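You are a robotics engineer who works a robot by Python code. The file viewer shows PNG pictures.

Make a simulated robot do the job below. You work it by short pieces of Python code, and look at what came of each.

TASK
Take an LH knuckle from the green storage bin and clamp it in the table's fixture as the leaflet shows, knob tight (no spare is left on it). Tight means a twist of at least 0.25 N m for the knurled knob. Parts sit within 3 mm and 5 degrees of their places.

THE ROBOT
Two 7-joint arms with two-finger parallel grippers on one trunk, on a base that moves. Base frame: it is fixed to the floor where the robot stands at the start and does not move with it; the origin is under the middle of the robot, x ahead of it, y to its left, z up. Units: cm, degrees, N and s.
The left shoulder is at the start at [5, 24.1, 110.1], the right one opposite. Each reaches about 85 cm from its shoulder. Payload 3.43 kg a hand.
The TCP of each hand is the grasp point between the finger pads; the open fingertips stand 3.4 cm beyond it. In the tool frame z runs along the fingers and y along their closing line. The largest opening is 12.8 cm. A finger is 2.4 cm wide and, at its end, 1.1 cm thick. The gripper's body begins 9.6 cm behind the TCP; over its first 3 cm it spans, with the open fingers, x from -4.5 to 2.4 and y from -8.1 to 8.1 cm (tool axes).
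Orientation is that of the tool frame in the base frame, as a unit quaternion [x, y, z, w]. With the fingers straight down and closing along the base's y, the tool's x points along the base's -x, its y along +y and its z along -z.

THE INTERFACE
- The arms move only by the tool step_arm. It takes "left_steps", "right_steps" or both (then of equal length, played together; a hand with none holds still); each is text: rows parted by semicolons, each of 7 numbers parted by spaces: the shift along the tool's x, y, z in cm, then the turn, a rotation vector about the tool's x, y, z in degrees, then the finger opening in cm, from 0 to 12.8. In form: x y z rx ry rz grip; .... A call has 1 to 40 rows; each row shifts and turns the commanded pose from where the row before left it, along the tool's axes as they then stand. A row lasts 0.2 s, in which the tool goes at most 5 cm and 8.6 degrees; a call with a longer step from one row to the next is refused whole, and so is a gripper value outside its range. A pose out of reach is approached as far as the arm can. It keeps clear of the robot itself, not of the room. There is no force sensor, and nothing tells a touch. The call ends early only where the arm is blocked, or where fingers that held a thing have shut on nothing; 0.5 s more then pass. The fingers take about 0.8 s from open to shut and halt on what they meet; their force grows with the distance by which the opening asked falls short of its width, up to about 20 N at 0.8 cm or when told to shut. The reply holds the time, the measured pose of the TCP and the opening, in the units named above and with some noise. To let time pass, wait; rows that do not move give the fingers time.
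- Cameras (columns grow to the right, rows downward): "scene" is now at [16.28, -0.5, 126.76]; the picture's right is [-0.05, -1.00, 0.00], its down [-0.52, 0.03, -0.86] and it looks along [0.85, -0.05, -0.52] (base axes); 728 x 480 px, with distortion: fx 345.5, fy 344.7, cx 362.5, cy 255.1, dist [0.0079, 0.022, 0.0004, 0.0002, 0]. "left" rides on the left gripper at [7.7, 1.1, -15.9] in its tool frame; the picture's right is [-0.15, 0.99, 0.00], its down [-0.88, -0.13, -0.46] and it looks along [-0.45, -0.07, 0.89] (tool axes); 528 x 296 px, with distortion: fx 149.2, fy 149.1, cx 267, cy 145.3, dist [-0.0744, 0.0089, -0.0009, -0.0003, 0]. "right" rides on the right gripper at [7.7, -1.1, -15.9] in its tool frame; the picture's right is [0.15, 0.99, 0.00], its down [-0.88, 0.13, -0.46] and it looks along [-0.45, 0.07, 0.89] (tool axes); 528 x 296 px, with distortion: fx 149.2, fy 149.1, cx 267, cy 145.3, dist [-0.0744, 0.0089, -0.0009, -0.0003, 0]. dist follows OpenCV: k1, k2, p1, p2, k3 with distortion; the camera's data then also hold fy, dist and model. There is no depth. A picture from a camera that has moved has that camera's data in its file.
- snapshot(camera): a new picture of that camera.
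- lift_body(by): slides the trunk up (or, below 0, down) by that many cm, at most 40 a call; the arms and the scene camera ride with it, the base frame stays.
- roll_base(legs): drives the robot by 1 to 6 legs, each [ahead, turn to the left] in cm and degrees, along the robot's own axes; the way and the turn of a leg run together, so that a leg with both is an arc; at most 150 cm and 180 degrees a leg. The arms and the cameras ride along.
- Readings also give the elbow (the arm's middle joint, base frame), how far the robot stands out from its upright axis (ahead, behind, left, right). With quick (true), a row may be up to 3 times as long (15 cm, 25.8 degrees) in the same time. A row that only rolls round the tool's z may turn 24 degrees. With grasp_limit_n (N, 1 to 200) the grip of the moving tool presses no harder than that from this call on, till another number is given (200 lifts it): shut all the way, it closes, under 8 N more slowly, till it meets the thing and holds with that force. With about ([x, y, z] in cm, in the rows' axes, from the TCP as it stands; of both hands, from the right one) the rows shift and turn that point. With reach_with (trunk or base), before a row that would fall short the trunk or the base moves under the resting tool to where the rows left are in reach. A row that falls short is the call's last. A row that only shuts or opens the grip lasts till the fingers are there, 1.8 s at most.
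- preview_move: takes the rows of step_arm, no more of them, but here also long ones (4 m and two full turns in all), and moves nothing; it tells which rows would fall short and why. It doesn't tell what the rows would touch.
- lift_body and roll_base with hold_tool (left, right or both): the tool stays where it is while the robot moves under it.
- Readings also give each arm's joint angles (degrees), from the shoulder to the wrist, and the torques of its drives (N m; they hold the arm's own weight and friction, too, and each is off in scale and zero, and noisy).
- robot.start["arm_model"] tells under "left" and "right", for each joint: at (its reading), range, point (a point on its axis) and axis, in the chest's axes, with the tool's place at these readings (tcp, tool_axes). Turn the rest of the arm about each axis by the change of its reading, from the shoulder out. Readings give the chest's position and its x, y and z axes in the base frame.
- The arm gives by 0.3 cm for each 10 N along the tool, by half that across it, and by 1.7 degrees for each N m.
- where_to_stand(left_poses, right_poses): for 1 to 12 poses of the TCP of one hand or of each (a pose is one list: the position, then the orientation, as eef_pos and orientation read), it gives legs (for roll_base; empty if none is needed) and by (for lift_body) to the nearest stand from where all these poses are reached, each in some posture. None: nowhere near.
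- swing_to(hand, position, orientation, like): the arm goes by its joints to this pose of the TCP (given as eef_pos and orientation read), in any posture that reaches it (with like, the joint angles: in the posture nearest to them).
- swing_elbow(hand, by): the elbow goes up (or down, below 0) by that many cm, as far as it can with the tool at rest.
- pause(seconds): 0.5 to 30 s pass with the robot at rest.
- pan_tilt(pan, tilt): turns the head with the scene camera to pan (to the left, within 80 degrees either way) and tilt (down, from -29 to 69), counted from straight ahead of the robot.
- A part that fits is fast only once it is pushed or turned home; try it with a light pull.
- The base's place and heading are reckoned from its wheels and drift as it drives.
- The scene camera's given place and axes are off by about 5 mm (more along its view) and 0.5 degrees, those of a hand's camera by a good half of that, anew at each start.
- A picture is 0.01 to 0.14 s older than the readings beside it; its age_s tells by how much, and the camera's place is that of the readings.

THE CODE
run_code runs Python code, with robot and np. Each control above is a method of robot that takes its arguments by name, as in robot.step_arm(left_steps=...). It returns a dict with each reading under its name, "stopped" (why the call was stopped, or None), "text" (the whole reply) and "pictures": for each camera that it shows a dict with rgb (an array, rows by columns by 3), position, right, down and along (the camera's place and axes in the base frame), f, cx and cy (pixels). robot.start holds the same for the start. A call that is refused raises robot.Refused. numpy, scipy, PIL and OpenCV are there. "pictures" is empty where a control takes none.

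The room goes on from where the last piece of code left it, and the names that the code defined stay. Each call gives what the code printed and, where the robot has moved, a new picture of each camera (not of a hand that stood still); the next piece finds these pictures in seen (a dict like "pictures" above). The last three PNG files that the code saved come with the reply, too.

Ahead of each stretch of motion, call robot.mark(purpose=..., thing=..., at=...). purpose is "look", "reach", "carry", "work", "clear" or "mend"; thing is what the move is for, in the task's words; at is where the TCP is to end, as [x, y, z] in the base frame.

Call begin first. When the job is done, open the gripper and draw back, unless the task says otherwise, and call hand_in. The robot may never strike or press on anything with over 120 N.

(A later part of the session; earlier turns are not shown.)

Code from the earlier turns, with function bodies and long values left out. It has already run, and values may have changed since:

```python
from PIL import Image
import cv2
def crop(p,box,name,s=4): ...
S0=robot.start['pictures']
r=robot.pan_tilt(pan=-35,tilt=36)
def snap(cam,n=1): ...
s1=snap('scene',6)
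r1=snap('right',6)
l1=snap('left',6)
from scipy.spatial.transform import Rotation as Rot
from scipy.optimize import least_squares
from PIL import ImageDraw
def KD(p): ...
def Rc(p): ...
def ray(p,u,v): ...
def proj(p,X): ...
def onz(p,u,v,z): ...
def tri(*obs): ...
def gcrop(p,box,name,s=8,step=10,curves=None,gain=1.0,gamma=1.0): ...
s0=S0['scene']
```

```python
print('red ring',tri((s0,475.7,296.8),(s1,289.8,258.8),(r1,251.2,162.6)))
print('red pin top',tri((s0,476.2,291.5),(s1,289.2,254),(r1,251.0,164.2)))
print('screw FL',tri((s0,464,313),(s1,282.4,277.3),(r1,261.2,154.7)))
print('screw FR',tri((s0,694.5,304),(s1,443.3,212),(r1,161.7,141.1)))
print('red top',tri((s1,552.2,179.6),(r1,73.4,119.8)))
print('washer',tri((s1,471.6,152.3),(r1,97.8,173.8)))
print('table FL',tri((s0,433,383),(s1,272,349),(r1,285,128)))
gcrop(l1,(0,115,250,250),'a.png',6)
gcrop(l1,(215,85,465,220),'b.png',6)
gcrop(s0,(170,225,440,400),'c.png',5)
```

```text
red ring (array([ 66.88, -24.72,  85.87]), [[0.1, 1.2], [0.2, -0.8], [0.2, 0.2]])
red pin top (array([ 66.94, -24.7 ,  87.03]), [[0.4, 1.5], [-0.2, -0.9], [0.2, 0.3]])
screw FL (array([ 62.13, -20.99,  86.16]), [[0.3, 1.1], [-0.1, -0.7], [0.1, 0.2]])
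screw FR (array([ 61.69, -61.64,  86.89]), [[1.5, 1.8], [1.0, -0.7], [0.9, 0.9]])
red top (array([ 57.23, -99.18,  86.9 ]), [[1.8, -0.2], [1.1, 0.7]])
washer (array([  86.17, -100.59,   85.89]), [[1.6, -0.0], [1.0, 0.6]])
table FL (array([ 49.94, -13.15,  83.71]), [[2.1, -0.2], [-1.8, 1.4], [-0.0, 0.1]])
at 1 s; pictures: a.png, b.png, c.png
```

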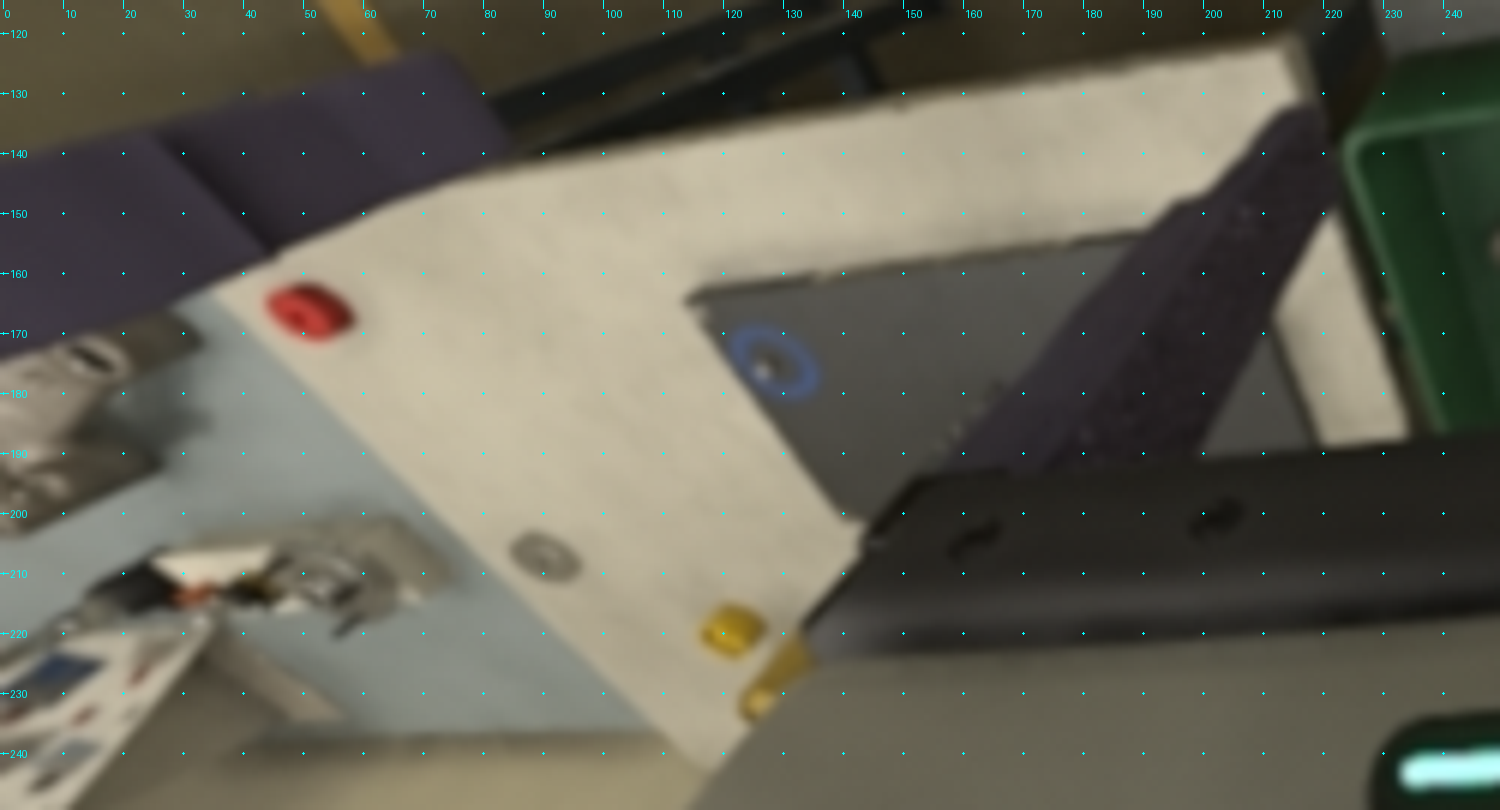

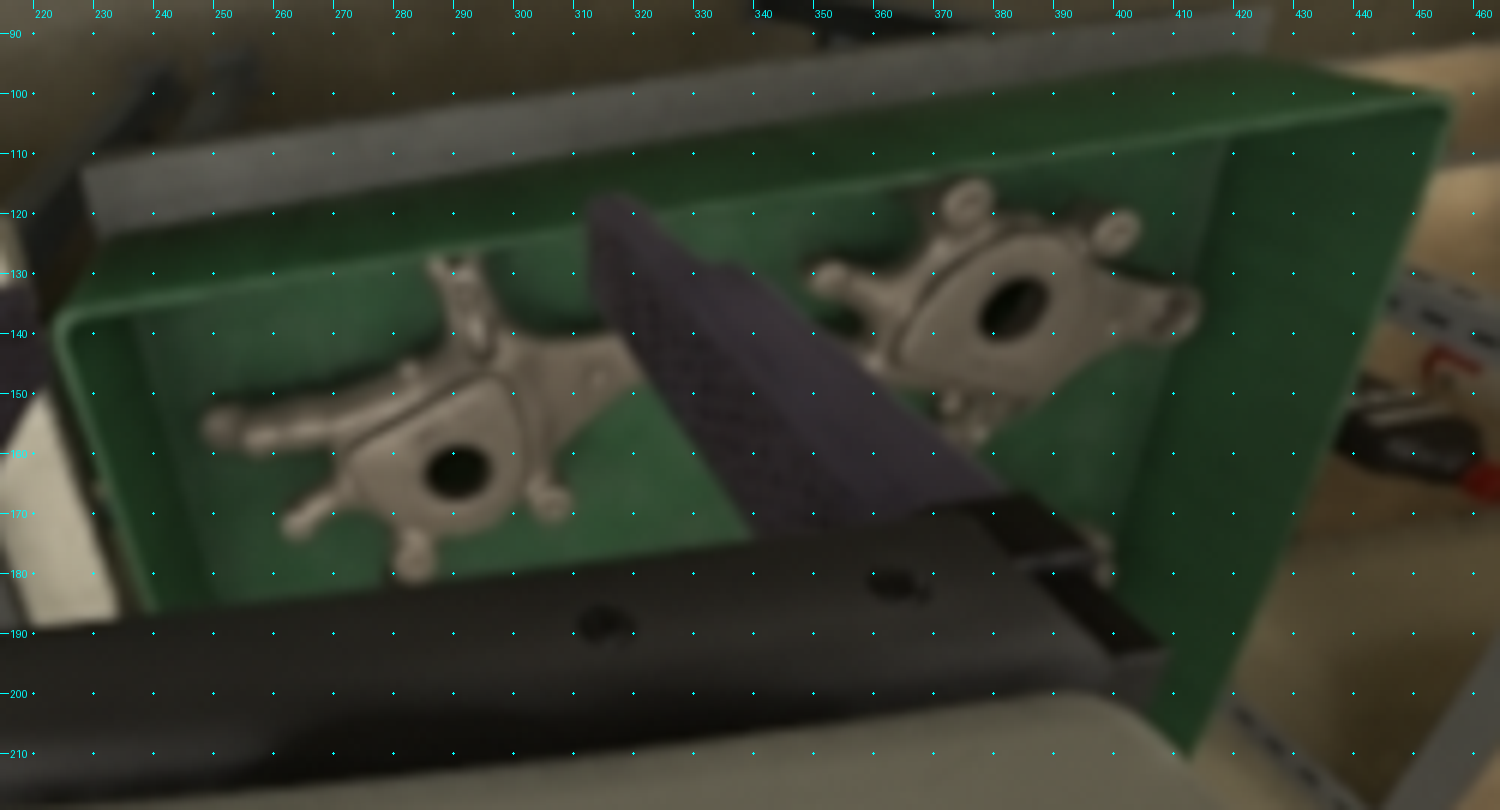

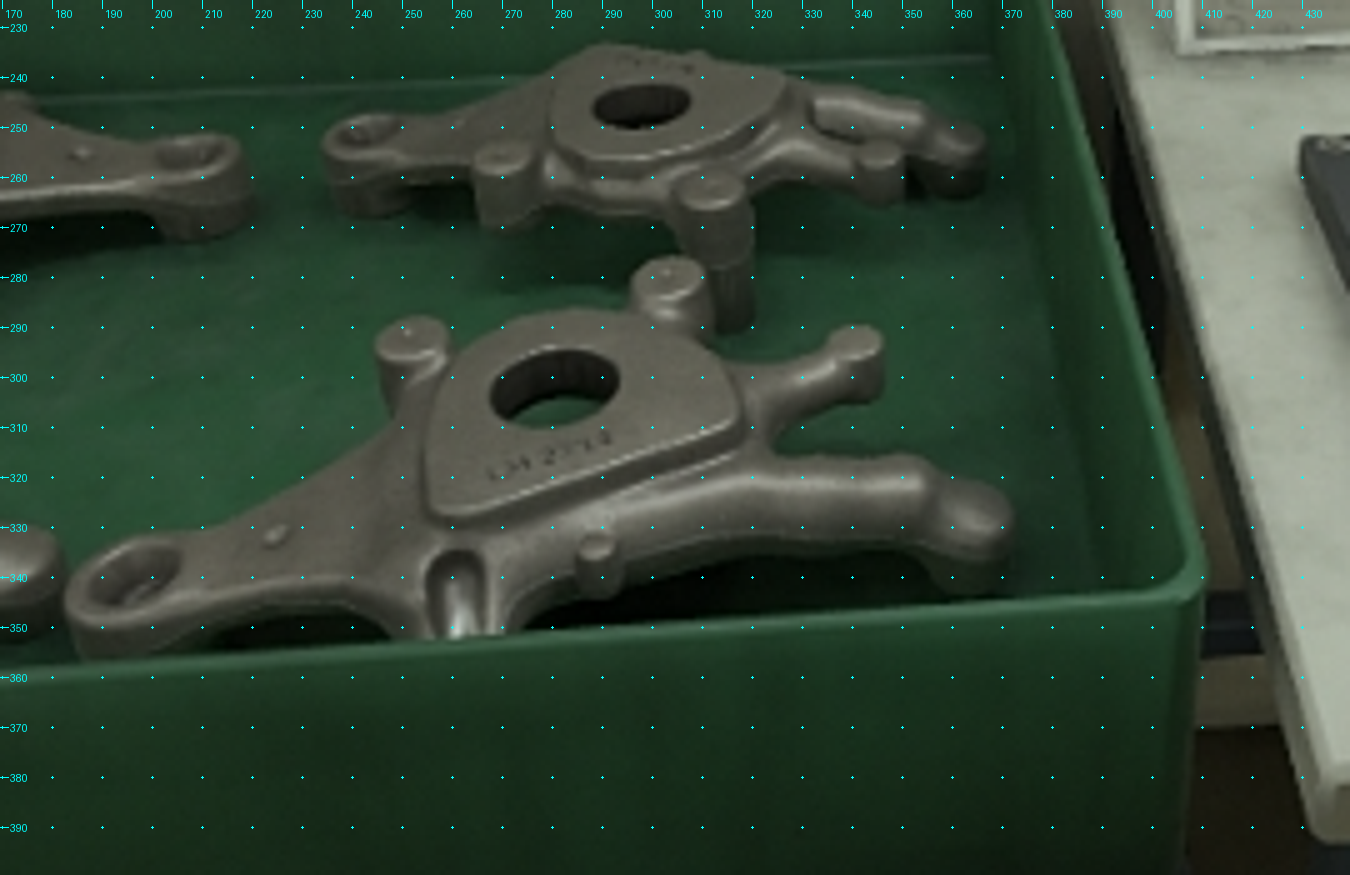

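```python
def corr(p,c):
    q=dict(p); R=Rc(p); q['position']=np.array(p['position'])+R@c[:3]
    R2=R@Rot.from_rotvec(np.radians(c[3:])).as_matrix(); q['right'],q['down'],q['along']=R2.T; return q
views={'s0':(s0,'scene'),'s1':(s1,'scene'),'r1':(r1,'right'),'l1':(l1,'left')}
obs={
'redring':[('s0',475.7,296.8),('s1',289.8,258.8),('r1',251.2,162.6)],
'redpin':[('s0',476.2,291.5),('s1',289.2,254),('r1',251.0,164.2)],
'sFL':[('s0',464,313),('s1',282.4,277.3),('r1',261.2,154.7)],
'sFR':[('s0',694.5,304),('s1',443.3,212),('r1',161.7,141.1),('l1',116.3,166.6)],
'sBL':[('s0',436,253.5),('s1',243,228.5)],
'sBR':[('s0',612.3,247.2),('s1',388.6,182.6)],
'bluering':[('s0',653.3,289.5),('s1',419,208.8),('l1',128.4,175)],
'bluepin':[('s0',655.3,284.4),('s1',419.2,204.8),('l1',126.4,176.2)],
'yelring':[('s0',551.7,257.4),('s1',346.4,203.6)],
'red':[('s1',552.2,179.6),('r1',73.4,119.8),('l1',49,167.2)],
'washer':[('s1',471.6,152.3),('r1',97.8,173.8),('l1',89.7,207.5)],
'yellow':[('s0',663.6,216),('s1',415.9,149.3),('l1',120.2,220.6)],
'sleevetop':[('s0',635,189.2),('s1',392.3,131.8),('l1',124.7,232.5)],
'bore':[('s0',280.6,302),('s1',58.6,344.6),('l1',290.8,163.1)],
'boss1':[('s0',303,280.5),('s1',88.3,307.5),('l1',283.6,178)],
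'boss2':[('s0',251.6,292.3),('l1',306.5,168.4)],
'boss3':[('s0',340.7,293.5),('s1',146.5,304.8),('l1',263.8,171.8)],
'binFR':[('s0',408,342),('s1',234,322),('l1',224.5,138.5),('r1',289,144.5)],
}
cams=['scene','right','left']; names=list(obs)
def res(x):
    C={c:x[6*i:6*i+6] for i,c in enumerate(cams)}; P=x[18:].reshape(-1,3); out=[]
    V={k:corr(p,C[c]) for k,(p,c) in views.items()}
    for n,X in zip(names,P):
        for v,u,w in obs[n]: out+=list((proj(V[v],X)[0]-[u,w])/(0.4 if n!='binFR' else 2))
    for c in cams:
        k=1 if c=='scene' else .6
        out+=list(C[c]/(np.array([.4,.4,.6,.4,.4,.4])*k))
    zs=[P[names.index(n)][2] for n in ['redring','bluering','yelring']]+[P[names.index(n)][2]-.1 for n in ['sFL','sFR','sBL','sBR']]
    out+=list((np.array(zs)-np.mean(zs))/.03)
    return np.array(out)
x0=np.r_[np.zeros(18),np.concatenate([tri(*[(views[v][0],u,w) for v,u,w in obs[n]])[0] for n in names])]
sol=least_squares(res,x0); print(sol.cost,len(sol.fun),len(x0))
CC={c:sol.x[6*i:6*i+6] for i,c in enumerate(cams)}; print(CC)
PT=dict(zip(names,sol.x[18:].reshape(-1,3)))
for n in names: print(n,PT[n])
c1=corr(s1,CC['scene']); c0=corr(s0,CC['scene'])
zp=PT['redring'][2]
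print('post base',onz(c1,348.5,222.5,zp),onz(c0,550.3,279,zp))
for n,(u,v) in dict(blue=(365,168.7),sleeve=(391,162.5),knob=(373.3,151.5),yellow=(415.5,156.8),leafL=(207,218.5),leafR=(346,178),tBL=(172,185),tBR=(419,127.5),tFL=(272,349),tFR=(598,189)).items(): print(n,onz(c1,u,v,zp-2))
```

```text
11.6706740694072 129 72
{'scene': array([ 0.2 , -0.2 , -0.33, -0.15, -0.09,  0.59]), 'right': array([ 0.01,  0.02,  0.26,  0.02,  0.19, -0.11]), 'left': array([-0.02,  0.01,  0.01, -0.2 , -0.16,  0.05])}
redring [ 66.27 -24.51  86.37]
redpin [ 66.5  -24.56  87.38]
sFL [ 61.79 -20.88  86.47]
sFR [ 61.68 -61.81  86.47]
sBL [ 82.31 -20.93  86.47]
sBR [ 82.08 -61.63  86.47]
bluering [ 66.38 -58.47  86.36]
bluepin [ 66.3  -58.28  87.56]
yelring [ 78.87 -45.83  86.37]
red [  57.65 -100.3    85.83]
washer [  86.4  -100.9    85.26]
yellow [ 96.01 -84.43  87.02]
sleevetop [ 95.55 -73.42  94.91]
bore [73.83 13.65 81.11]
boss1 [82.6   9.76 80.16]
boss2 [78.   20.54 80.88]
boss3 [77.98  1.05 79.46]
binFR [ 55.95 -10.1   86.33]
post base [ 70.98 -41.22  86.37] [ 70.89 -41.28  86.37]
blue [ 98.19 -65.29  84.37]
sleeve [ 97.37 -75.07  84.37]
knob [109.03 -76.63  84.37]
yellow [ 96.43 -84.87  84.37]
leafL [ 95.64 -16.39  84.37]
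leafR [ 95.77 -56.62  84.37]
tBL [121.19 -13.7   84.37]
tBR [ 120.52 -108.76   84.37]
tFL [ 49.66 -13.29  84.37]
tFR [  48.46 -107.48   84.37]
at 1 s; pictures: none, as the robot has not moved
```

```python
gcrop(r1,(240,0,528,130),'a.png',5,gamma=.7)
gcrop(l1,(160,0,330,130),'b.png',6,gamma=.7)
gcrop(s1,(230,180,728,480),'c.png',3,step=20,gamma=.6)
cr1=corr(r1,CC['right']); cl1=corr(l1,CC['left'])
print(onz(cr1,289,52,3),onz(cr1,331,60,3),onz(cl1,222,45,3),onz(cl1,269,36,3))
print('legs',onz(c1,499,376,0),onz(c1,535,362,0))
dn=[0,1,0,0]
R_=[[96.4,-85,88.5]+dn,[98.2,-65.3,88.5]+dn,[57.6,-100,88.5]+dn,[86.4,-101,88]+dn,[66.3,-24.5,91]+dn,[71,-41,108]+dn]
L_=[[74,13.6,81]+dn,[71,-41,108]+dn]
print(robot.where_to_stand(left_poses=L_,right_poses=R_[:2])['text'])
print(robot.where_to_stand(right_poses=R_)['text'])
print(robot.where_to_stand(right_poses=[[109,-76.6,89]+dn])['text'])
```

```text
[14.23 -7.59  3.  ] [14.01 27.7   3.  ] [ 13.04 -22.63   3.  ] [12.85 13.71  3.  ]
legs [  52.78 -100.74    0.  ] [  48.25 -119.08   -0.  ]
legs: None
by: None
legs: [[0.0, -68.2], [80.78, 0.0], [0.0, 158.2]]
by: -10.0
legs: [[0.0, -68.2], [80.78, 0.0], [0.0, 158.2]]
by: -10.0
at 1 s; pictures: scene, a.png, b.png, c.png
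```

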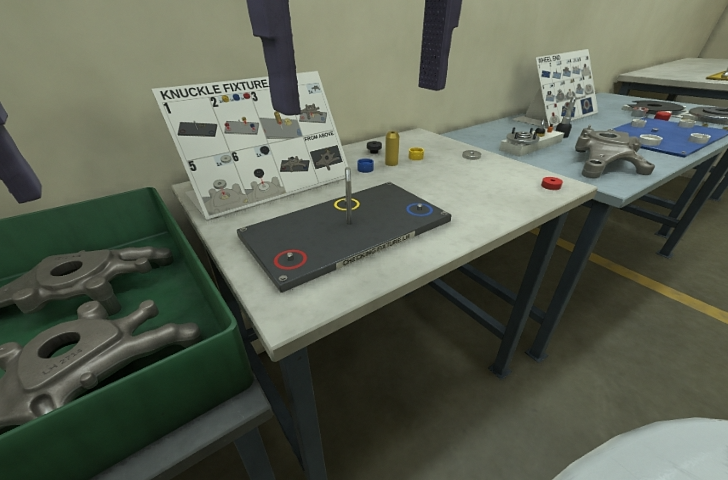

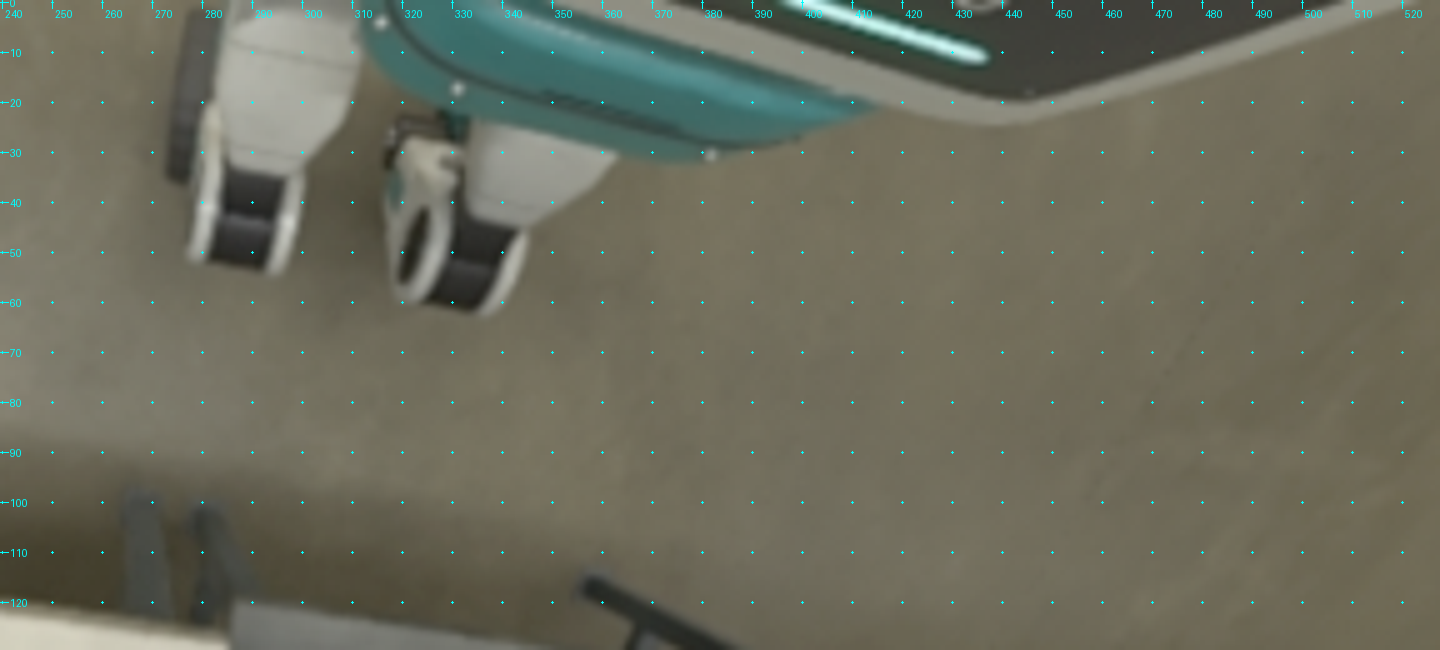

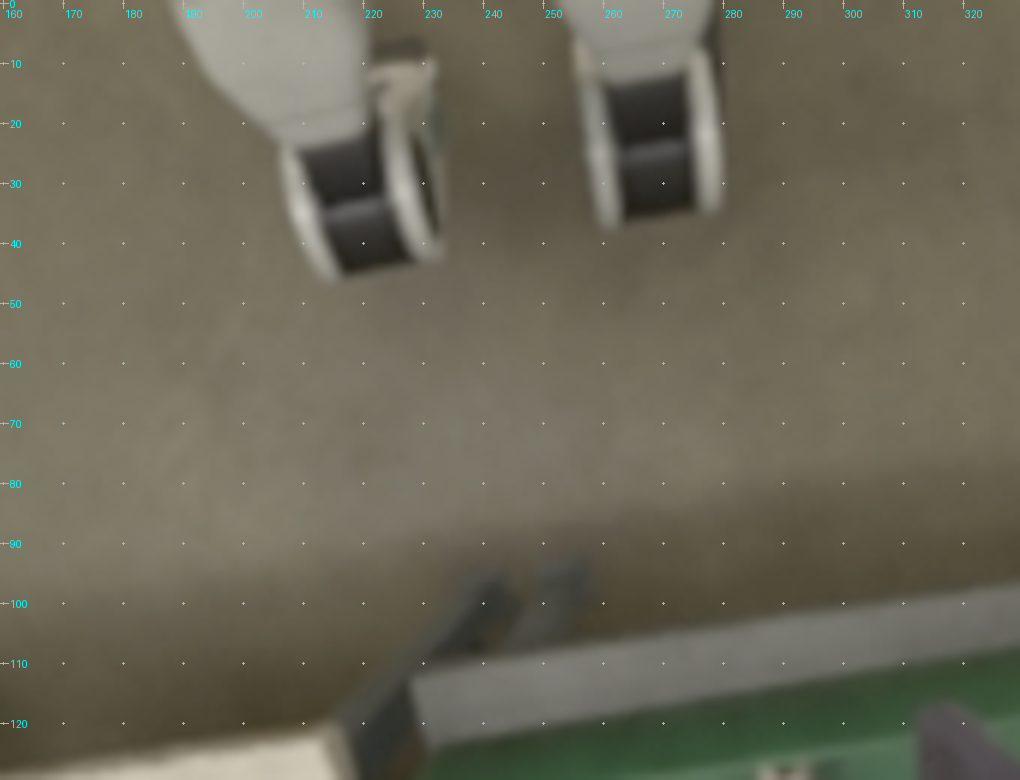

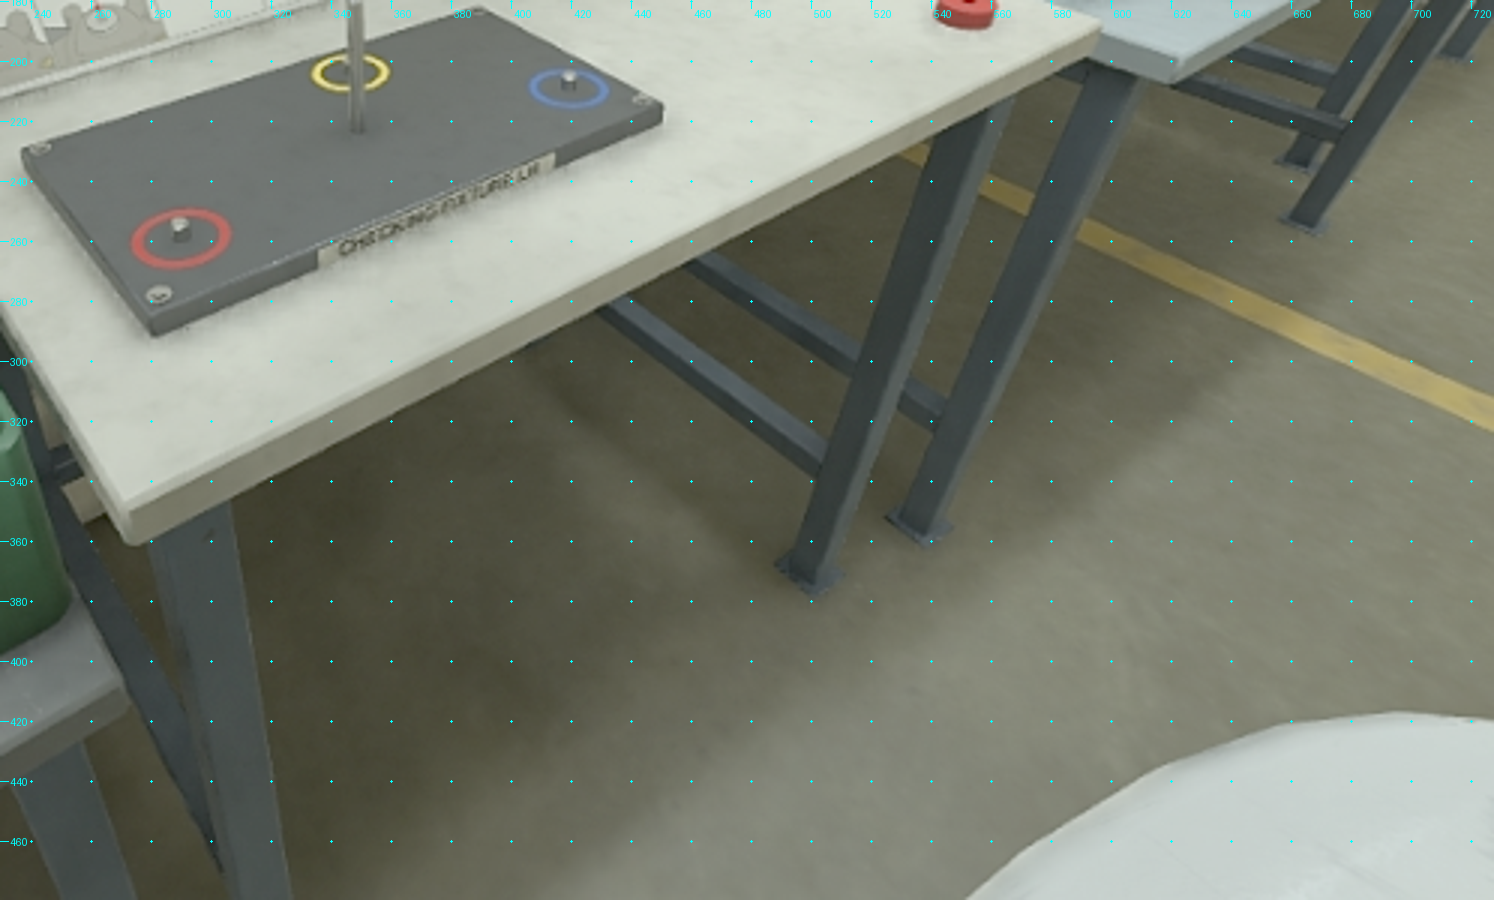

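```python
print('knee R',tri((cr1,287,53),(cl1,222,44.5)))
print('knee L',tri((cr1,329,61),(cl1,269,35.5)))
for uv in [(381,30),(331,17),(316,4),(410,21),(350,28),(440,24),(275,36)]:
    o,d=ray(cr1,*uv); print(uv,[ (o+d*(z-o[2])/d[2]).round(1).tolist() for z in (125,110,100,90,84,10)])
AM=robot.start['arm_model']
def rotm(a,t):
    a=np.asarray(a,float); K=np.array([[0,-a[2],a[1]],[a[2],0,-a[0]],[-a[1],a[0],0]]); return np.eye(3)+np.sin(t)*K+(1-np.cos(t))*K@K
_A={h:dict(at=np.array(AM[h]['at']),pt=np.array(AM[h]['point']),ax=np.array([np.array(a)/np.linalg.norm(a) for a in AM[h]['axis']]),tcp=np.array(AM[h]['tcp']),T=np.array(AM[h]['tool_axes']).T,rg=np.array(AM[h]['range'])) for h in AM}
def fk(h,q,full=False):
    m=_A[h]; R=np.eye(3); t=np.zeros(3); pts=[];axs=[]
    for i in range(7):
        pts.append(R@m['pt'][i]+t); axs.append(R@m['ax'][i])
        Ri=rotm(m['ax'][i],np.radians(q[i]-m['at'][i])); ti=m['pt'][i]-Ri@m['pt'][i]
        t=R@ti+t; R=R@Ri
    if full: return R@m['tcp']+t,R@m['T'],np.array(pts),np.array(axs)
    return R@m['tcp']+t,R@m['T']
for h in _A:
    p=_A[h]['pt']; print(h,np.linalg.norm(p[3]-p[1]),np.linalg.norm(p[5]-p[3]),np.linalg.norm(_A[h]['tcp']-p[5]))
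    q=np.array([0,0,0,2,0,0,0.]); print(fk(h,q,True))
```

```text
knee R (array([ 19.59, -13.18,  42.66]), [[0.0, -0.0], [0.0, 0.0]])
knee L (array([19.3 , 12.3 , 41.47]), [[0.1, -0.1], [-0.0, 0.1]])
(381, 30) [[25.6, -14.4, 125.0], [20.7, -5.1, 110.0], [17.4, 1.1, 100.0], [14.1, 7.3, 90.0], [12.2, 11.0, 84.0], [-12.2, 56.7, 10.0]]
(331, 17) [[25.6, -18.9, 125.0], [20.7, -14.2, 110.0], [17.4, -11.1, 100.0], [14.1, -8.0, 90.0], [12.2, -6.2, 84.0], [-12.1, 16.7, 10.0]]
(316, 4) [[25.0, -20.3, 125.0], [19.5, -17.1, 110.0], [15.8, -15.0, 100.0], [12.1, -12.8, 90.0], [9.8, -11.6, 84.0], [-17.6, 4.1, 10.0]]
(410, 21) [[24.5, -12.2, 125.0], [18.3, -0.5, 110.0], [14.3, 7.2, 100.0], [10.2, 15.0, 90.0], [7.7, 19.6, 84.0], [-22.6, 76.9, 10.0]]
(350, 28) [[26.1, -17.1, 125.0], [21.6, -10.6, 110.0], [18.6, -6.3, 100.0], [15.6, -1.9, 90.0], [13.8, 0.7, 84.0], [-8.4, 32.7, 10.0]]
(440, 24) [[24.1, -9.3, 125.0], [17.5, 5.2, 110.0], [13.1, 14.9, 100.0], [8.8, 24.6, 90.0], [6.1, 30.4, 84.0], [-26.2, 102.2, 10.0]]
(275, 36) [[27.7, -23.0, 125.0], [24.9, -22.7, 110.0], [23.1, -22.5, 100.0], [21.2, -22.3, 90.0], [20.1, -22.2, 84.0], [6.4, -20.6, 10.0]]
left 31.069093968122083 30.06338304316399 23.600002118643975
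(array([  6.89,  24.12, -84.64]), array([[-1.  , -0.  ,  0.03],
       [-0.  ,  1.  , -0.  ],
       [-0.03, -0.  , -1.  ]]), array([[  5.  ,  17.68,   0.  ],
       [  5.  ,  24.12,   0.  ],
       [  5.  ,  24.12,  -9.3 ],
       [  7.01,  24.12, -31.  ],
       [  5.35,  24.12, -40.66],
       [  6.06,  24.12, -61.05],
       [  6.25,  24.12, -66.55]]), array([[ 0.  , -1.  ,  0.  ],
       [ 1.  ,  0.  ,  0.  ],
       [-0.  , -0.  ,  1.  ],
       [ 0.  , -1.  ,  0.  ],
       [-0.03,  0.  ,  1.  ],
       [ 0.  , -1.  , -0.  ],
       [-0.03,  0.  ,  1.  ]]))
right 31.06383910594439 30.067943062338 23.600010593217963
(array([  6.86, -24.12, -84.64]), array([[-1.  ,  0.  ,  0.03],
       [ 0.  ,  1.  , -0.  ],
       [-0.03, -0.  , -1.  ]]), array([[  5.  , -17.67,   0.  ],
       [  5.  , -24.11,   0.  ],
       [  5.  , -24.11,  -9.3 ],
       [  7.  , -24.12, -31.  ],
       [  5.33, -24.12, -40.66],
       [  6.04, -24.12, -61.05],
       [  6.23, -24.12, -66.55]]), array([[ 0.  , -1.  ,  0.  ],
       [-1.  ,  0.  , -0.  ],
       [ 0.  , -0.  , -1.  ],
       [ 0.  , -1.  ,  0.  ],
       [ 0.03, -0.  , -1.  ],
       [-0.  , -1.  ,  0.  ],
       [ 0.03, -0.  , -1.  ]]))
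at 1 s; pictures: none, as the robot has not moved
```

```python
def ortho(p,z,xr,yr,name=None,s=25,step=5,gain=1.,gamma=1.,curves=None):
    xs=np.arange(xr[1],xr[0],-1/s); ys=np.arange(yr[1],yr[0],-1/s)
    Y,X=np.meshgrid(ys,xs); P=np.stack([X.ravel(),Y.ravel(),np.full(X.size,z)],1)
    uv=proj(p,P).astype(np.float32).reshape(X.shape+(2,))
    a=cv2.remap(p['rgb'],uv[...,0],uv[...,1],cv2.INTER_CUBIC)
    a=np.clip(255*(a/255.*gain)**gamma,0,255).astype(np.uint8)
    im=Image.fromarray(a); d=ImageDraw.Draw(im)
    if step:
      for x in np.arange(np.ceil(xr[0]/step)*step,xr[1],step):
        d.text((2,(xr[1]-x)*s-5),'%g'%x,fill='cyan')
        for y in np.arange(np.ceil(yr[0]/step)*step,yr[1],step):
            u,v=(yr[1]-y)*s,(xr[1]-x)*s; d.ellipse([u-1.5,v-1.5,u+1.5,v+1.5],fill='cyan')
      for y in np.arange(np.ceil(yr[0]/step)*step,yr[1],step): d.text(((yr[1]-y)*s-5,2),'%g'%y,fill='cyan')
    for c in curves or []:
        col='magenta'
        if isinstance(c,tuple): c,col=c
        c=np.atleast_2d(c); q=np.stack([(yr[1]-c[:,1])*s,(xr[1]-c[:,0])*s],1)
        if len(q)==1: x,y=q[0]; d.line([x-6,y,x+6,y],fill=col); d.line([x,y-6,x,y+6],fill=col)
        else: d.line([tuple(a) for a in q],fill=col)
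    if name: im.save(name)
    return im
ortho(cl1,79,(52,90),(-10,36),'a.png',gain=1.5)
ortho(c0,79,(52,90),(-10,36),'b.png',gain=1.5)
ortho(cr1,79,(52,90),(-10,36),'c.png',gain=1.5)
```

```text
at 1 s; pictures: a.png, b.png, c.png
```

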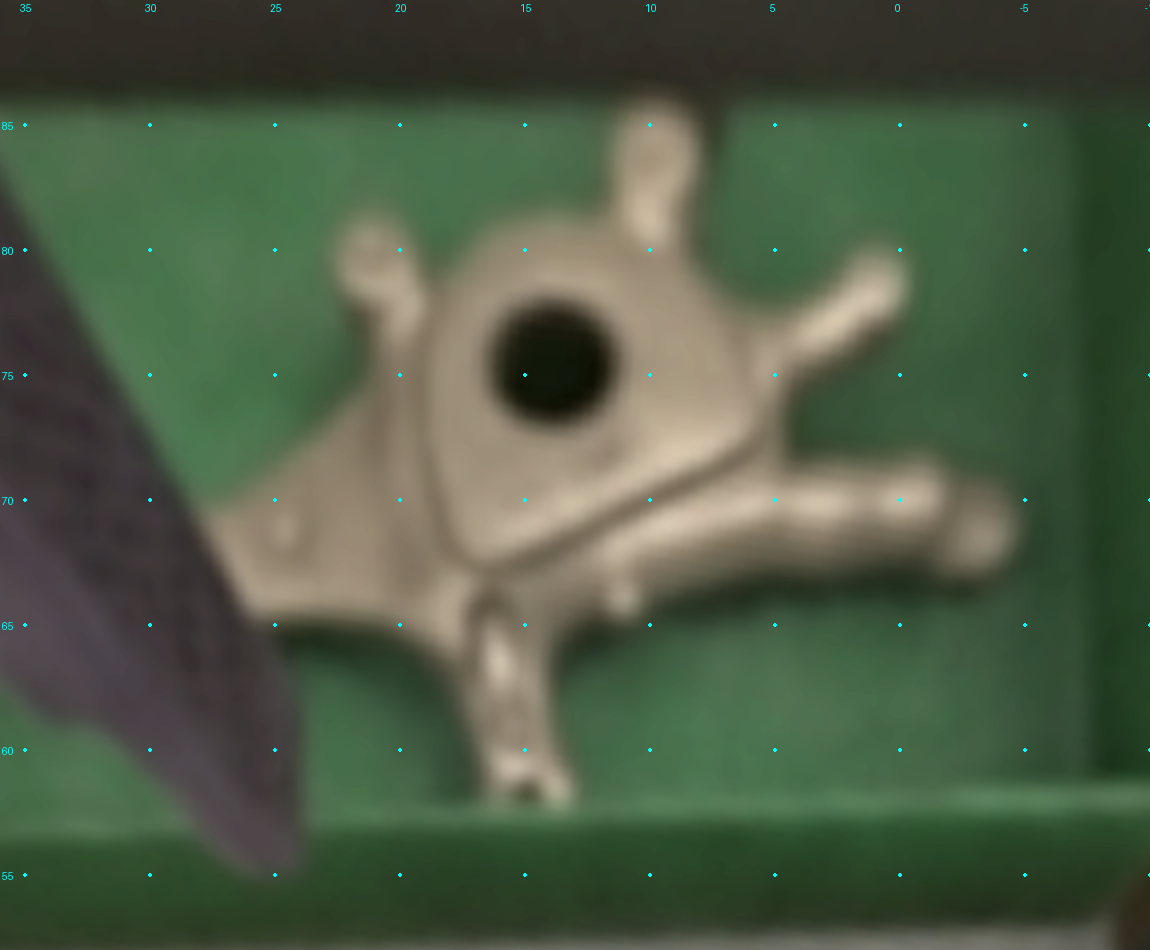

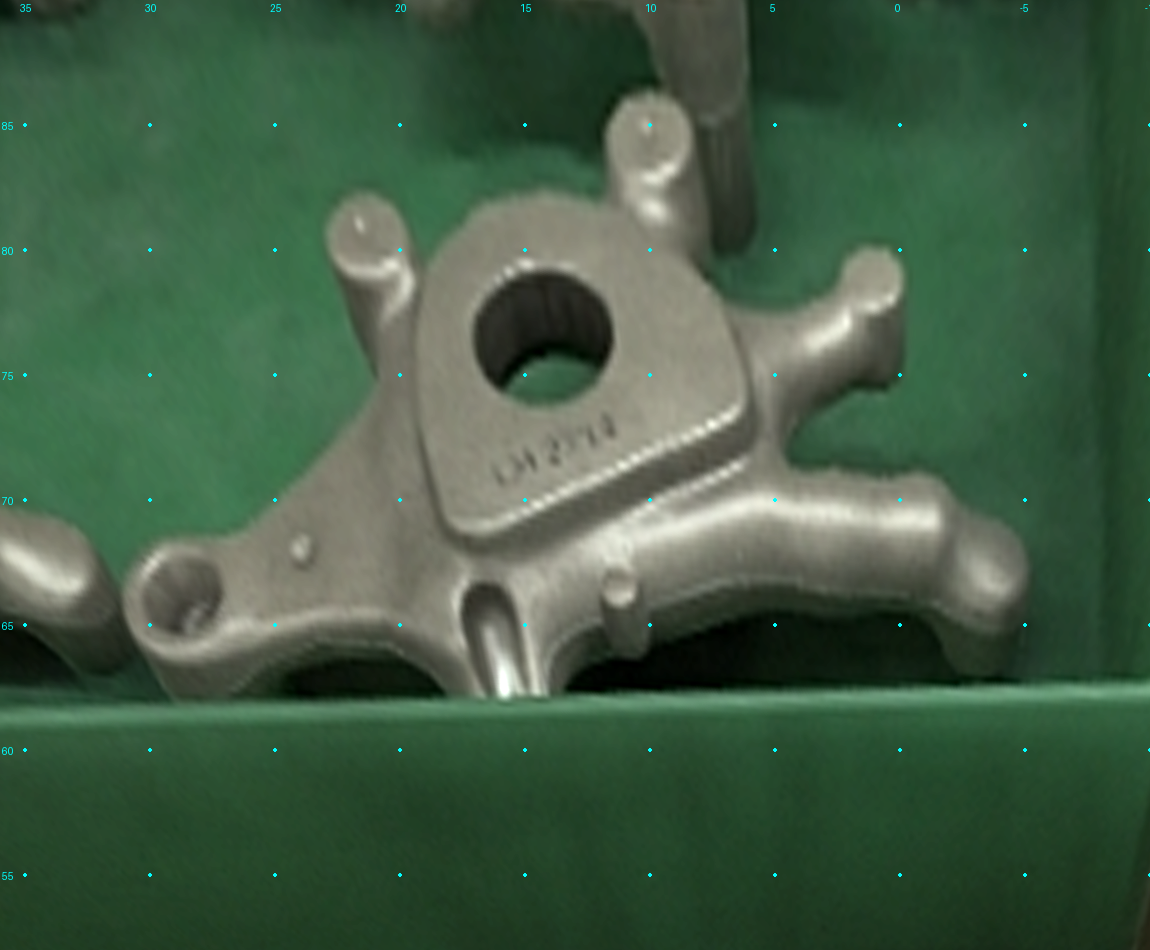

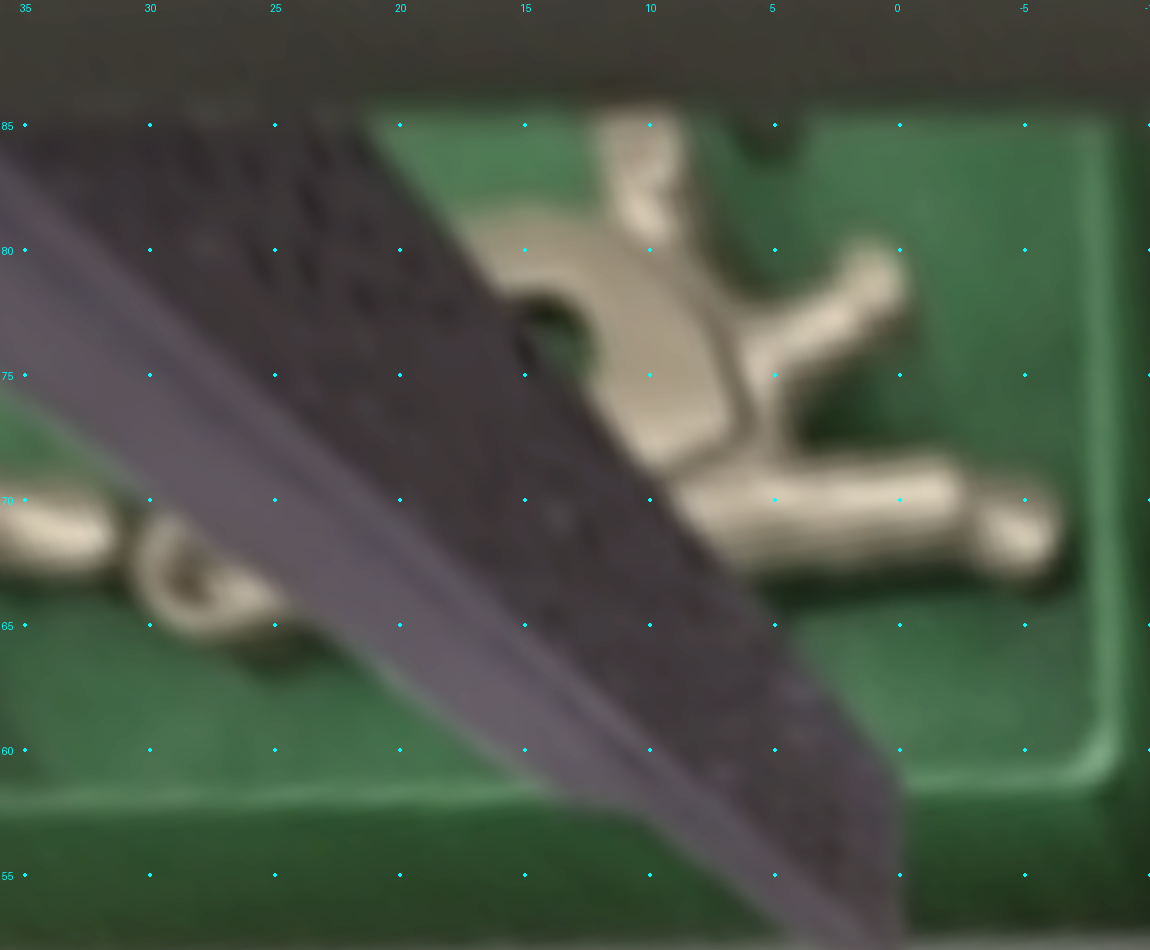

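```python
def Rz(d): return rotm([0,0,1],np.radians(d))
DN=np.diag([-1.,1,-1])
def Rdown(yaw): return Rz(yaw)@DN
def chestT(st): return np.array([st[0],st[1],st[3]]),Rz(st[2])
def ik(h,p,R,q0,iters=150,wn=0.3):
    m=_A[h]; q=np.array(q0,float); lo,hi=m['rg'].T; mid=(lo+hi)/2
    for it in range(iters):
        P,T,pts,axs=fk(h,q,True)
        e=np.r_[(p-P)/30,Rot.from_matrix(R@T.T).as_rotvec()]
        J=np.r_[np.cross(axs,P-pts).T/30,axs.T]
        Ji=J.T@np.linalg.inv(J@J.T+1e-4*np.eye(6))
        g=np.exp(-(q-lo)/15)-np.exp(-(hi-q)/15)
        dq=np.degrees(Ji@e)+(np.eye(7)-Ji@J)@g*(20*wn if it<iters-8 else 0)
        s=np.abs(dq).max(); 
        if s>12: dq*=12/s
        q=np.clip(q+dq,lo,hi)
    P,T=fk(h,q); err=np.linalg.norm(p-P)+30*np.linalg.norm(Rot.from_matrix(R@T.T).as_rotvec())
    return q,err,np.minimum(q-lo,hi-q).min()
def ikw(h,st,p,R,q0,**k):
    c,Rb=chestT(st); q,e,mg=ik(h,Rb.T@(np.array(p,float)-c),Rb.T@R,q0,**k); return q,e,mg,c+Rb@fk(h,q,True)[2][3]
tg=[('yel',[96.4,-85,88.3],20),('yelR',[78.9,-45.8,91],20),('blue',[98.2,-65.3,88.3],55),('blueR',[66.4,-58.5,91],20),('red',[57.6,-100,88.3],-10),('redR',[66.3,-24.5,91],40),('slv',[97.4,-75,94],20),('slvUp',[97.4,-75,100],20),('post',[71,-41.2,111],20),('post',[71,-41.2,96],20)]
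for st in [(29,-53,20,110.2),(29,-55,28,118)]:
  for q0 in ([70,50,-30,60,60,80,0],[70,50,-30,60,-120,-80,0],[70,50,30,60,-60,80,0],[70,50,30,60,120,-80,0]):
    print(st,q0)
    for n,p,yaw in tg:
        q0,e,mg,el=ikw('right',st,p,Rdown(yaw),q0); print('  ',n,q0.round(0),round(e,2),round(mg),el.round(0))
```

```text
(29, -53, 20, 110.2) [70, 50, -30, 60, 60, 80, 0]
   yel [ 72.  10.  52.  57. 130. 111. 127.] 0.0 4 [ 72. -71. 102.]
   yelR [ 54. -23.  17.  94. 119. 115. 154.] 36.44 0 [ 61. -55.  95.]
   blue [ 89. -13.  84.  50.  94.  94. 108.] 0.0 10 [ 69. -59. 110.]
   blueR [ 46. -23.   0. 128.  68. 115. 109.] 52.96 0 [ 58. -55.  92.]
   red [113.  16.  91. 128.  77.  71.  68.] 0.0 16 [ 71. -75. 121.]
   redR [164. -23. 147. 124.  78.  58. 149.] 78.31 0 [ 47. -60. 138.]
   slv [109.  -4. 112.  55.  63.  85. 134.] 0.0 19 [ 70. -63. 119.]
   slvUp [114.  -2. 111.  50.  60.  91. 137.] 0.0 21 [ 69. -65. 122.]
   post [165. -23. 147.  91.  48.  90. 170.] 33.29 0 [ 47. -60. 138.]
   post [159. -23. 147. 114.  59.  65. 161.] 44.74 0 [ 49. -59. 137.]
(29, -53, 20, 110.2) [70, 50, -30, 60, -120, -80, 0]
   yel [ 94.   4.  93.  57. -95. -89. -60.] 0.0 26 [ 72. -67. 112.]
   yelR [ 140.  -23.  147.   98. -127.  -60.  -20.] 29.85 0 [ 57. -57. 131.]
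   blue [ 101.  -12.  112.   50. -111.  -82.  -70.] 0.0 11 [ 69. -59. 115.]
   blueR [ 161.  -23.  147.  137. -119.  -50.  -44.] 27.39 0 [ 49. -60. 137.]
   red [ 123.   17.   94.  128. -109.  -61. -109.] 0.0 16 [ 69. -76. 126.]
   redR [ 164.  -23.  147.  124. -102.  -58.  -31.] 78.3 0 [ 47. -60. 138.]
   slv [ 107.   -5.  109.   55. -114.  -86.  -47.] 0.0 18 [ 70. -63. 119.]
   slvUp [ 112.   -3.  108.   50. -117.  -92.  -44.] 0.0 20 [ 69. -64. 121.]
   post [ 165.  -23.  147.   91. -132.  -90.  -10.] 33.34 0 [ 47. -60. 138.]
   post [ 159.  -23.  147.  114. -121.  -65.  -18.] 44.81 0 [ 49. -59. 137.]
(29, -53, 20, 110.2) [70, 50, 30, 60, -60, 80, 0]
   yel [ 52.  45.  35.  14.  -1. 110. -39.] 123.3 5 [ 66. -89.  98.]
   yelR [ 68.  16.  31.   2.   8. 115. -24.] 137.28 0 [ 72. -73. 101.]
   blue [ 92.  46.  98.   2.  86. 111. 159.] 64.41 0 [ 69. -89. 111.]
   blueR [170. 147. 111.   2.  49. 115. 172.] 116.13 0 [ 43. -90.  83.]
   red [170. 147. 110.   2.  47. 115. 172.] 92.8 0 [ 43. -90.  83.]
   redR [170. 147. 110.   2.  45. 115. 172.] 149.65 0 [ 43. -90.  83.]
   slv [170. 147. 106.   2.  40. 115. 172.] 125.0 0 [ 43. -90.  83.]
   slvUp [170. 147. 107.   2.  39. 115. 172.] 128.93 0 [ 43. -90.  83.]
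   post [170. 147. 112.   2.  44. 115. 172.] 142.21 0 [ 43. -90.  83.]
   post [170. 147. 109.   2.  39. 115. 172.] 130.41 0 [ 43. -90.  83.]
(29, -53, 20, 110.2) [70, 50, 30, 60, 120, -80, 0]
   yel [ 89.  59. -85.  57.  87. -94.  -3.] 0.0 21 [ 67. -92. 110.]
   yelR [ 104.   25. -102.   88.  103.  -85.   61.] 0.0 30 [ 72. -75. 117.]
   blue [  96.   36. -101.   50.   98.  -88.  -21.] 0.0 27 [ 72. -80. 113.]
   blueR [ 111.   50. -103.  130.  102.  -84.   78.] 0.0 14 [ 69. -88. 117.]
   red [ 74. 142. -83. 128.  98. -80.  16.] 0.0 5 [  28. -101.  117.]
   redR [100. -15. -96.  58. 103. -88.  53.] 0.0 8 [ 66. -55. 115.]
   slv [ 105.   47. -105.   55.  100.  -93.    7.] 0.0 22 [ 70. -87. 116.]
   slvUp [ 113.   44. -109.   50.  104.  -98.    4.] 0.0 17 [ 70. -85. 119.]
   post [ 129.   13. -101.   77.  128.  -98.   64.] 0.0 17 [ 66. -70. 129.]
   post [ 113.   17. -102.   93.  112.  -85.   73.] 0.0 30 [ 71. -71. 122.]
(29, -55, 28, 118) [70, 50, -30, 60, 60, 80, 0]
   yel [170.  24. -27.   2.  54. 115. 172.] 161.39 0 [ 53. -83. 146.]
   yelR [170.  -2.  -2.   2.  79. 115. 172.] 146.43 0 [ 47. -71. 149.]
   blue [170.  20.  15.   2.  97. 113. 172.] 132.49 0 [ 53. -82. 147.]
   blueR [170.  31.  14.   2.  96. 111. 172.] 114.31 0 [ 55. -87. 144.]
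   red [170.  36.   9.   2.  90. 111. 172.] 87.56 0 [ 56. -89. 143.]
   redR [170.  41.   2.   2.  84. 109. 172.] 160.07 0 [ 56. -91. 141.]
   slv [170.  42.  -2.   2.  80. 115. 172.] 116.76 0 [ 56. -91. 141.]
   slvUp [170.  40.  -5.   2.  77. 115. 172.] 117.15 0 [ 56. -91. 142.]
   post [170.  27. -10.   2.  72. 115. 172.] 137.65 0 [ 54. -85. 146.]
   post [170.  17.  -7.   2.  76. 115. 172.] 144.45 0 [ 52. -80. 148.]
(29, -55, 28, 118) [70, 50, -30, 60, -120, -80, 0]
   yel [ 83.   7.  92.  67. -84. -86. -66.] 0.0 29 [ 74. -65. 114.]
   yelR [ 130.  -23.  147.  101. -122.  -50.  -22.] 24.35 0 [ 60. -53. 135.]
   blue [  95.   -9.  113.   61. -106.  -73.  -76.] 0.0 14 [ 71. -57. 120.]
   blueR [145. -23. 147. 141. -99. -38. -58.] 26.2 0 [ 55. -56. 141.]
   red [ 120.   35.  100.  129.  -93.  -53. -123.] 0.0 15 [ 72. -81. 130.]
   redR [ 148.  -23.  147.  121. -102.  -46.  -25.] 75.3 0 [ 54. -56. 142.]
   slv [ 102.   -2.  110.   68. -109.  -77.  -54.] 0.0 21 [ 72. -60. 124.]
   slvUp [ 108.   -2.  108.   67. -113.  -82.  -53.] 0.0 21 [ 71. -61. 127.]
   post [ 162.  -23.  147.  104. -130.  -76.  -10.] 33.24 0 [ 49. -59. 145.]
   post [ 148.  -23.  147.  118. -117.  -52.  -19.] 42.48 0 [ 54. -56. 142.]
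(29, -55, 28, 118) [70, 50, 30, 60, -60, 80, 0]
   yel [ 39.  50.  32.  14.  11. 110. -34.] 127.29 5 [ 68. -89. 104.]
   yelR [ 59.  15.  28.  14.  21. 110.  -9.] 136.29 5 [ 72. -69. 104.]
   blue [ 85. -11.  93.  61.  93.  84. 103.] 0.0 12 [ 70. -56. 115.]
   blueR [145. -23. 147. 141.  82.  38. 122.] 26.25 0 [ 55. -56. 141.]
   red [121.  35. 100. 129.  87.  52.  57.] 0.0 15 [ 72. -81. 130.]
   redR [148. -23. 147. 121.  78.  46. 154.] 75.23 0 [ 54. -56. 142.]
   slv [104.  -2. 113.  69.  69.  75. 127.] 0.0 21 [ 72. -61. 125.]
   slvUp [110.  -2. 110.  67.  64.  80. 128.] 0.0 21 [ 71. -61. 128.]
   post [162. -23. 147. 104.  50.  76. 170.] 33.17 0 [ 49. -59. 145.]
   post [148. -23. 147. 118.  64.  52. 161.] 42.39 0 [ 54. -56. 142.]
(29, -55, 28, 118) [70, 50, 30, 60, 120, -80, 0]
   yel [ 58.  70. -56.  67.  79. -89.   1.] 0.0 26 [ 68. -94. 113.]
   yelR [ 92.  34. -98.  94.  91. -83.  68.] 0.0 32 [ 76. -75. 118.]
   blue [ 86.  49. -96.  61.  92. -81. -14.] 0.0 34 [ 74. -83. 116.]
   blueR [  93.   58. -102.  135.   85.  -83.   86.] 0.0 9 [ 73. -88. 119.]
   red [ 28. 143. -98. 129. 114. -25.   5.] 0.0 4 [ 44. -97. 139.]
   redR [-66. 147.  68.  89. 106. -66.  70.] 44.82 0 [ 74. -76. 128.]
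   slv [-56. 129.  27.  68. 125. -68.   7.] 0.0 10 [ 71. -86. 128.]
   slvUp [-50. 128.  30.  67. 123. -77.   7.] 0.0 16 [ 70. -87. 129.]
   post [-59. 147.  80.  94. 119. -91.  76.] 10.32 0 [ 72. -76. 132.]
   post [-66. 147.  68. 102. 107. -73.  80.] 11.72 0 [ 74. -76. 128.]
at 1 s; pictures: none, as the robot has not moved
```

```python
def Q(R): return Rot.from_matrix(R).as_quat().tolist()
def endpose(legs,x=0,y=0,h=0):
    for a,t in legs:
        if abs(t)<1e-6: x+=a*np.cos(np.radians(h)); y+=a*np.sin(np.radians(h))
        else:
            r=a/np.radians(t); x+=r*(np.sin(np.radians(h+t))-np.sin(np.radians(h))); y-=r*(np.cos(np.radians(h+t))-np.cos(np.radians(h)))
        h+=t
    return np.array([x,y,h])
for p in [[150,-60,89],[125,-60,89],[98,-65,89],[94,-65,89],[90,-65,89],[85,-65,89],[80,-45,89],[57.6,-100,88.3]]:
    r=robot.where_to_stand(right_poses=[p+dn]); print(p,r['legs'],r['by'],endpose(r['legs']) if r['legs'] is not None else None)
for uv in [(188,0),(205,22),(220,0),(254,0),(277,0)]:
    o,d=ray(cl1,*uv); print(uv,[ (o+d*(z-o[2])/d[2]).round(1).tolist() for z in (84,70,60,50)])
```

```text
[150, -60, 89] None None None
[125, -60, 89] None None None
[98, -65, 89] [[0.0, -60.3], [60.47, 0.0], [0.0, 150.3]] 0.0 [ 29.96 -52.53  90.  ]
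[94, -65, 89] [[0.0, -66.8], [57.12, 0.0], [0.0, 126.8]] 0.0 [ 22.5 -52.5  60. ]
[90, -65, 89] [[0.0, -56.3], [54.08, 0.0], [0.0, 71.3]] 0.0 [ 30.01 -44.99  15.  ]
[85, -65, 89] [[0.0, -53.1], [37.5, 0.0], [0.0, 83.1]] 0.0 [ 22.52 -29.99  30.  ]
[80, -45, 89] [[0.0, -18.4], [23.72, 0.0], [0.0, 33.4]] 0.0 [22.51 -7.49 15.  ]
[57.6, -100, 88.3] [[0.0, -59.0], [43.73, 0.0], [0.0, 59.0]] 0.0 [ 22.52 -37.48   0.  ]
(188, 0) [[14.4, -10.0, 84.0], [8.6, -15.1, 70.0], [4.5, -18.8, 60.0], [0.3, -22.4, 50.0]]
(205, 22) [[20.3, -6.8, 84.0], [16.1, -11.0, 70.0], [13.2, -14.1, 60.0], [10.2, -17.1, 50.0]]
(220, 0) [[16.1, -1.2, 84.0], [10.7, -4.0, 70.0], [7.0, -5.9, 60.0], [3.2, -7.9, 50.0]]
(254, 0) [[17.6, 7.9, 84.0], [12.7, 7.7, 70.0], [9.2, 7.5, 60.0], [5.7, 7.3, 50.0]]
(277, 0) [[18.5, 14.1, 84.0], [13.9, 15.5, 70.0], [10.6, 16.6, 60.0], [7.3, 17.6, 50.0]]
at 1 s; pictures: scene
```

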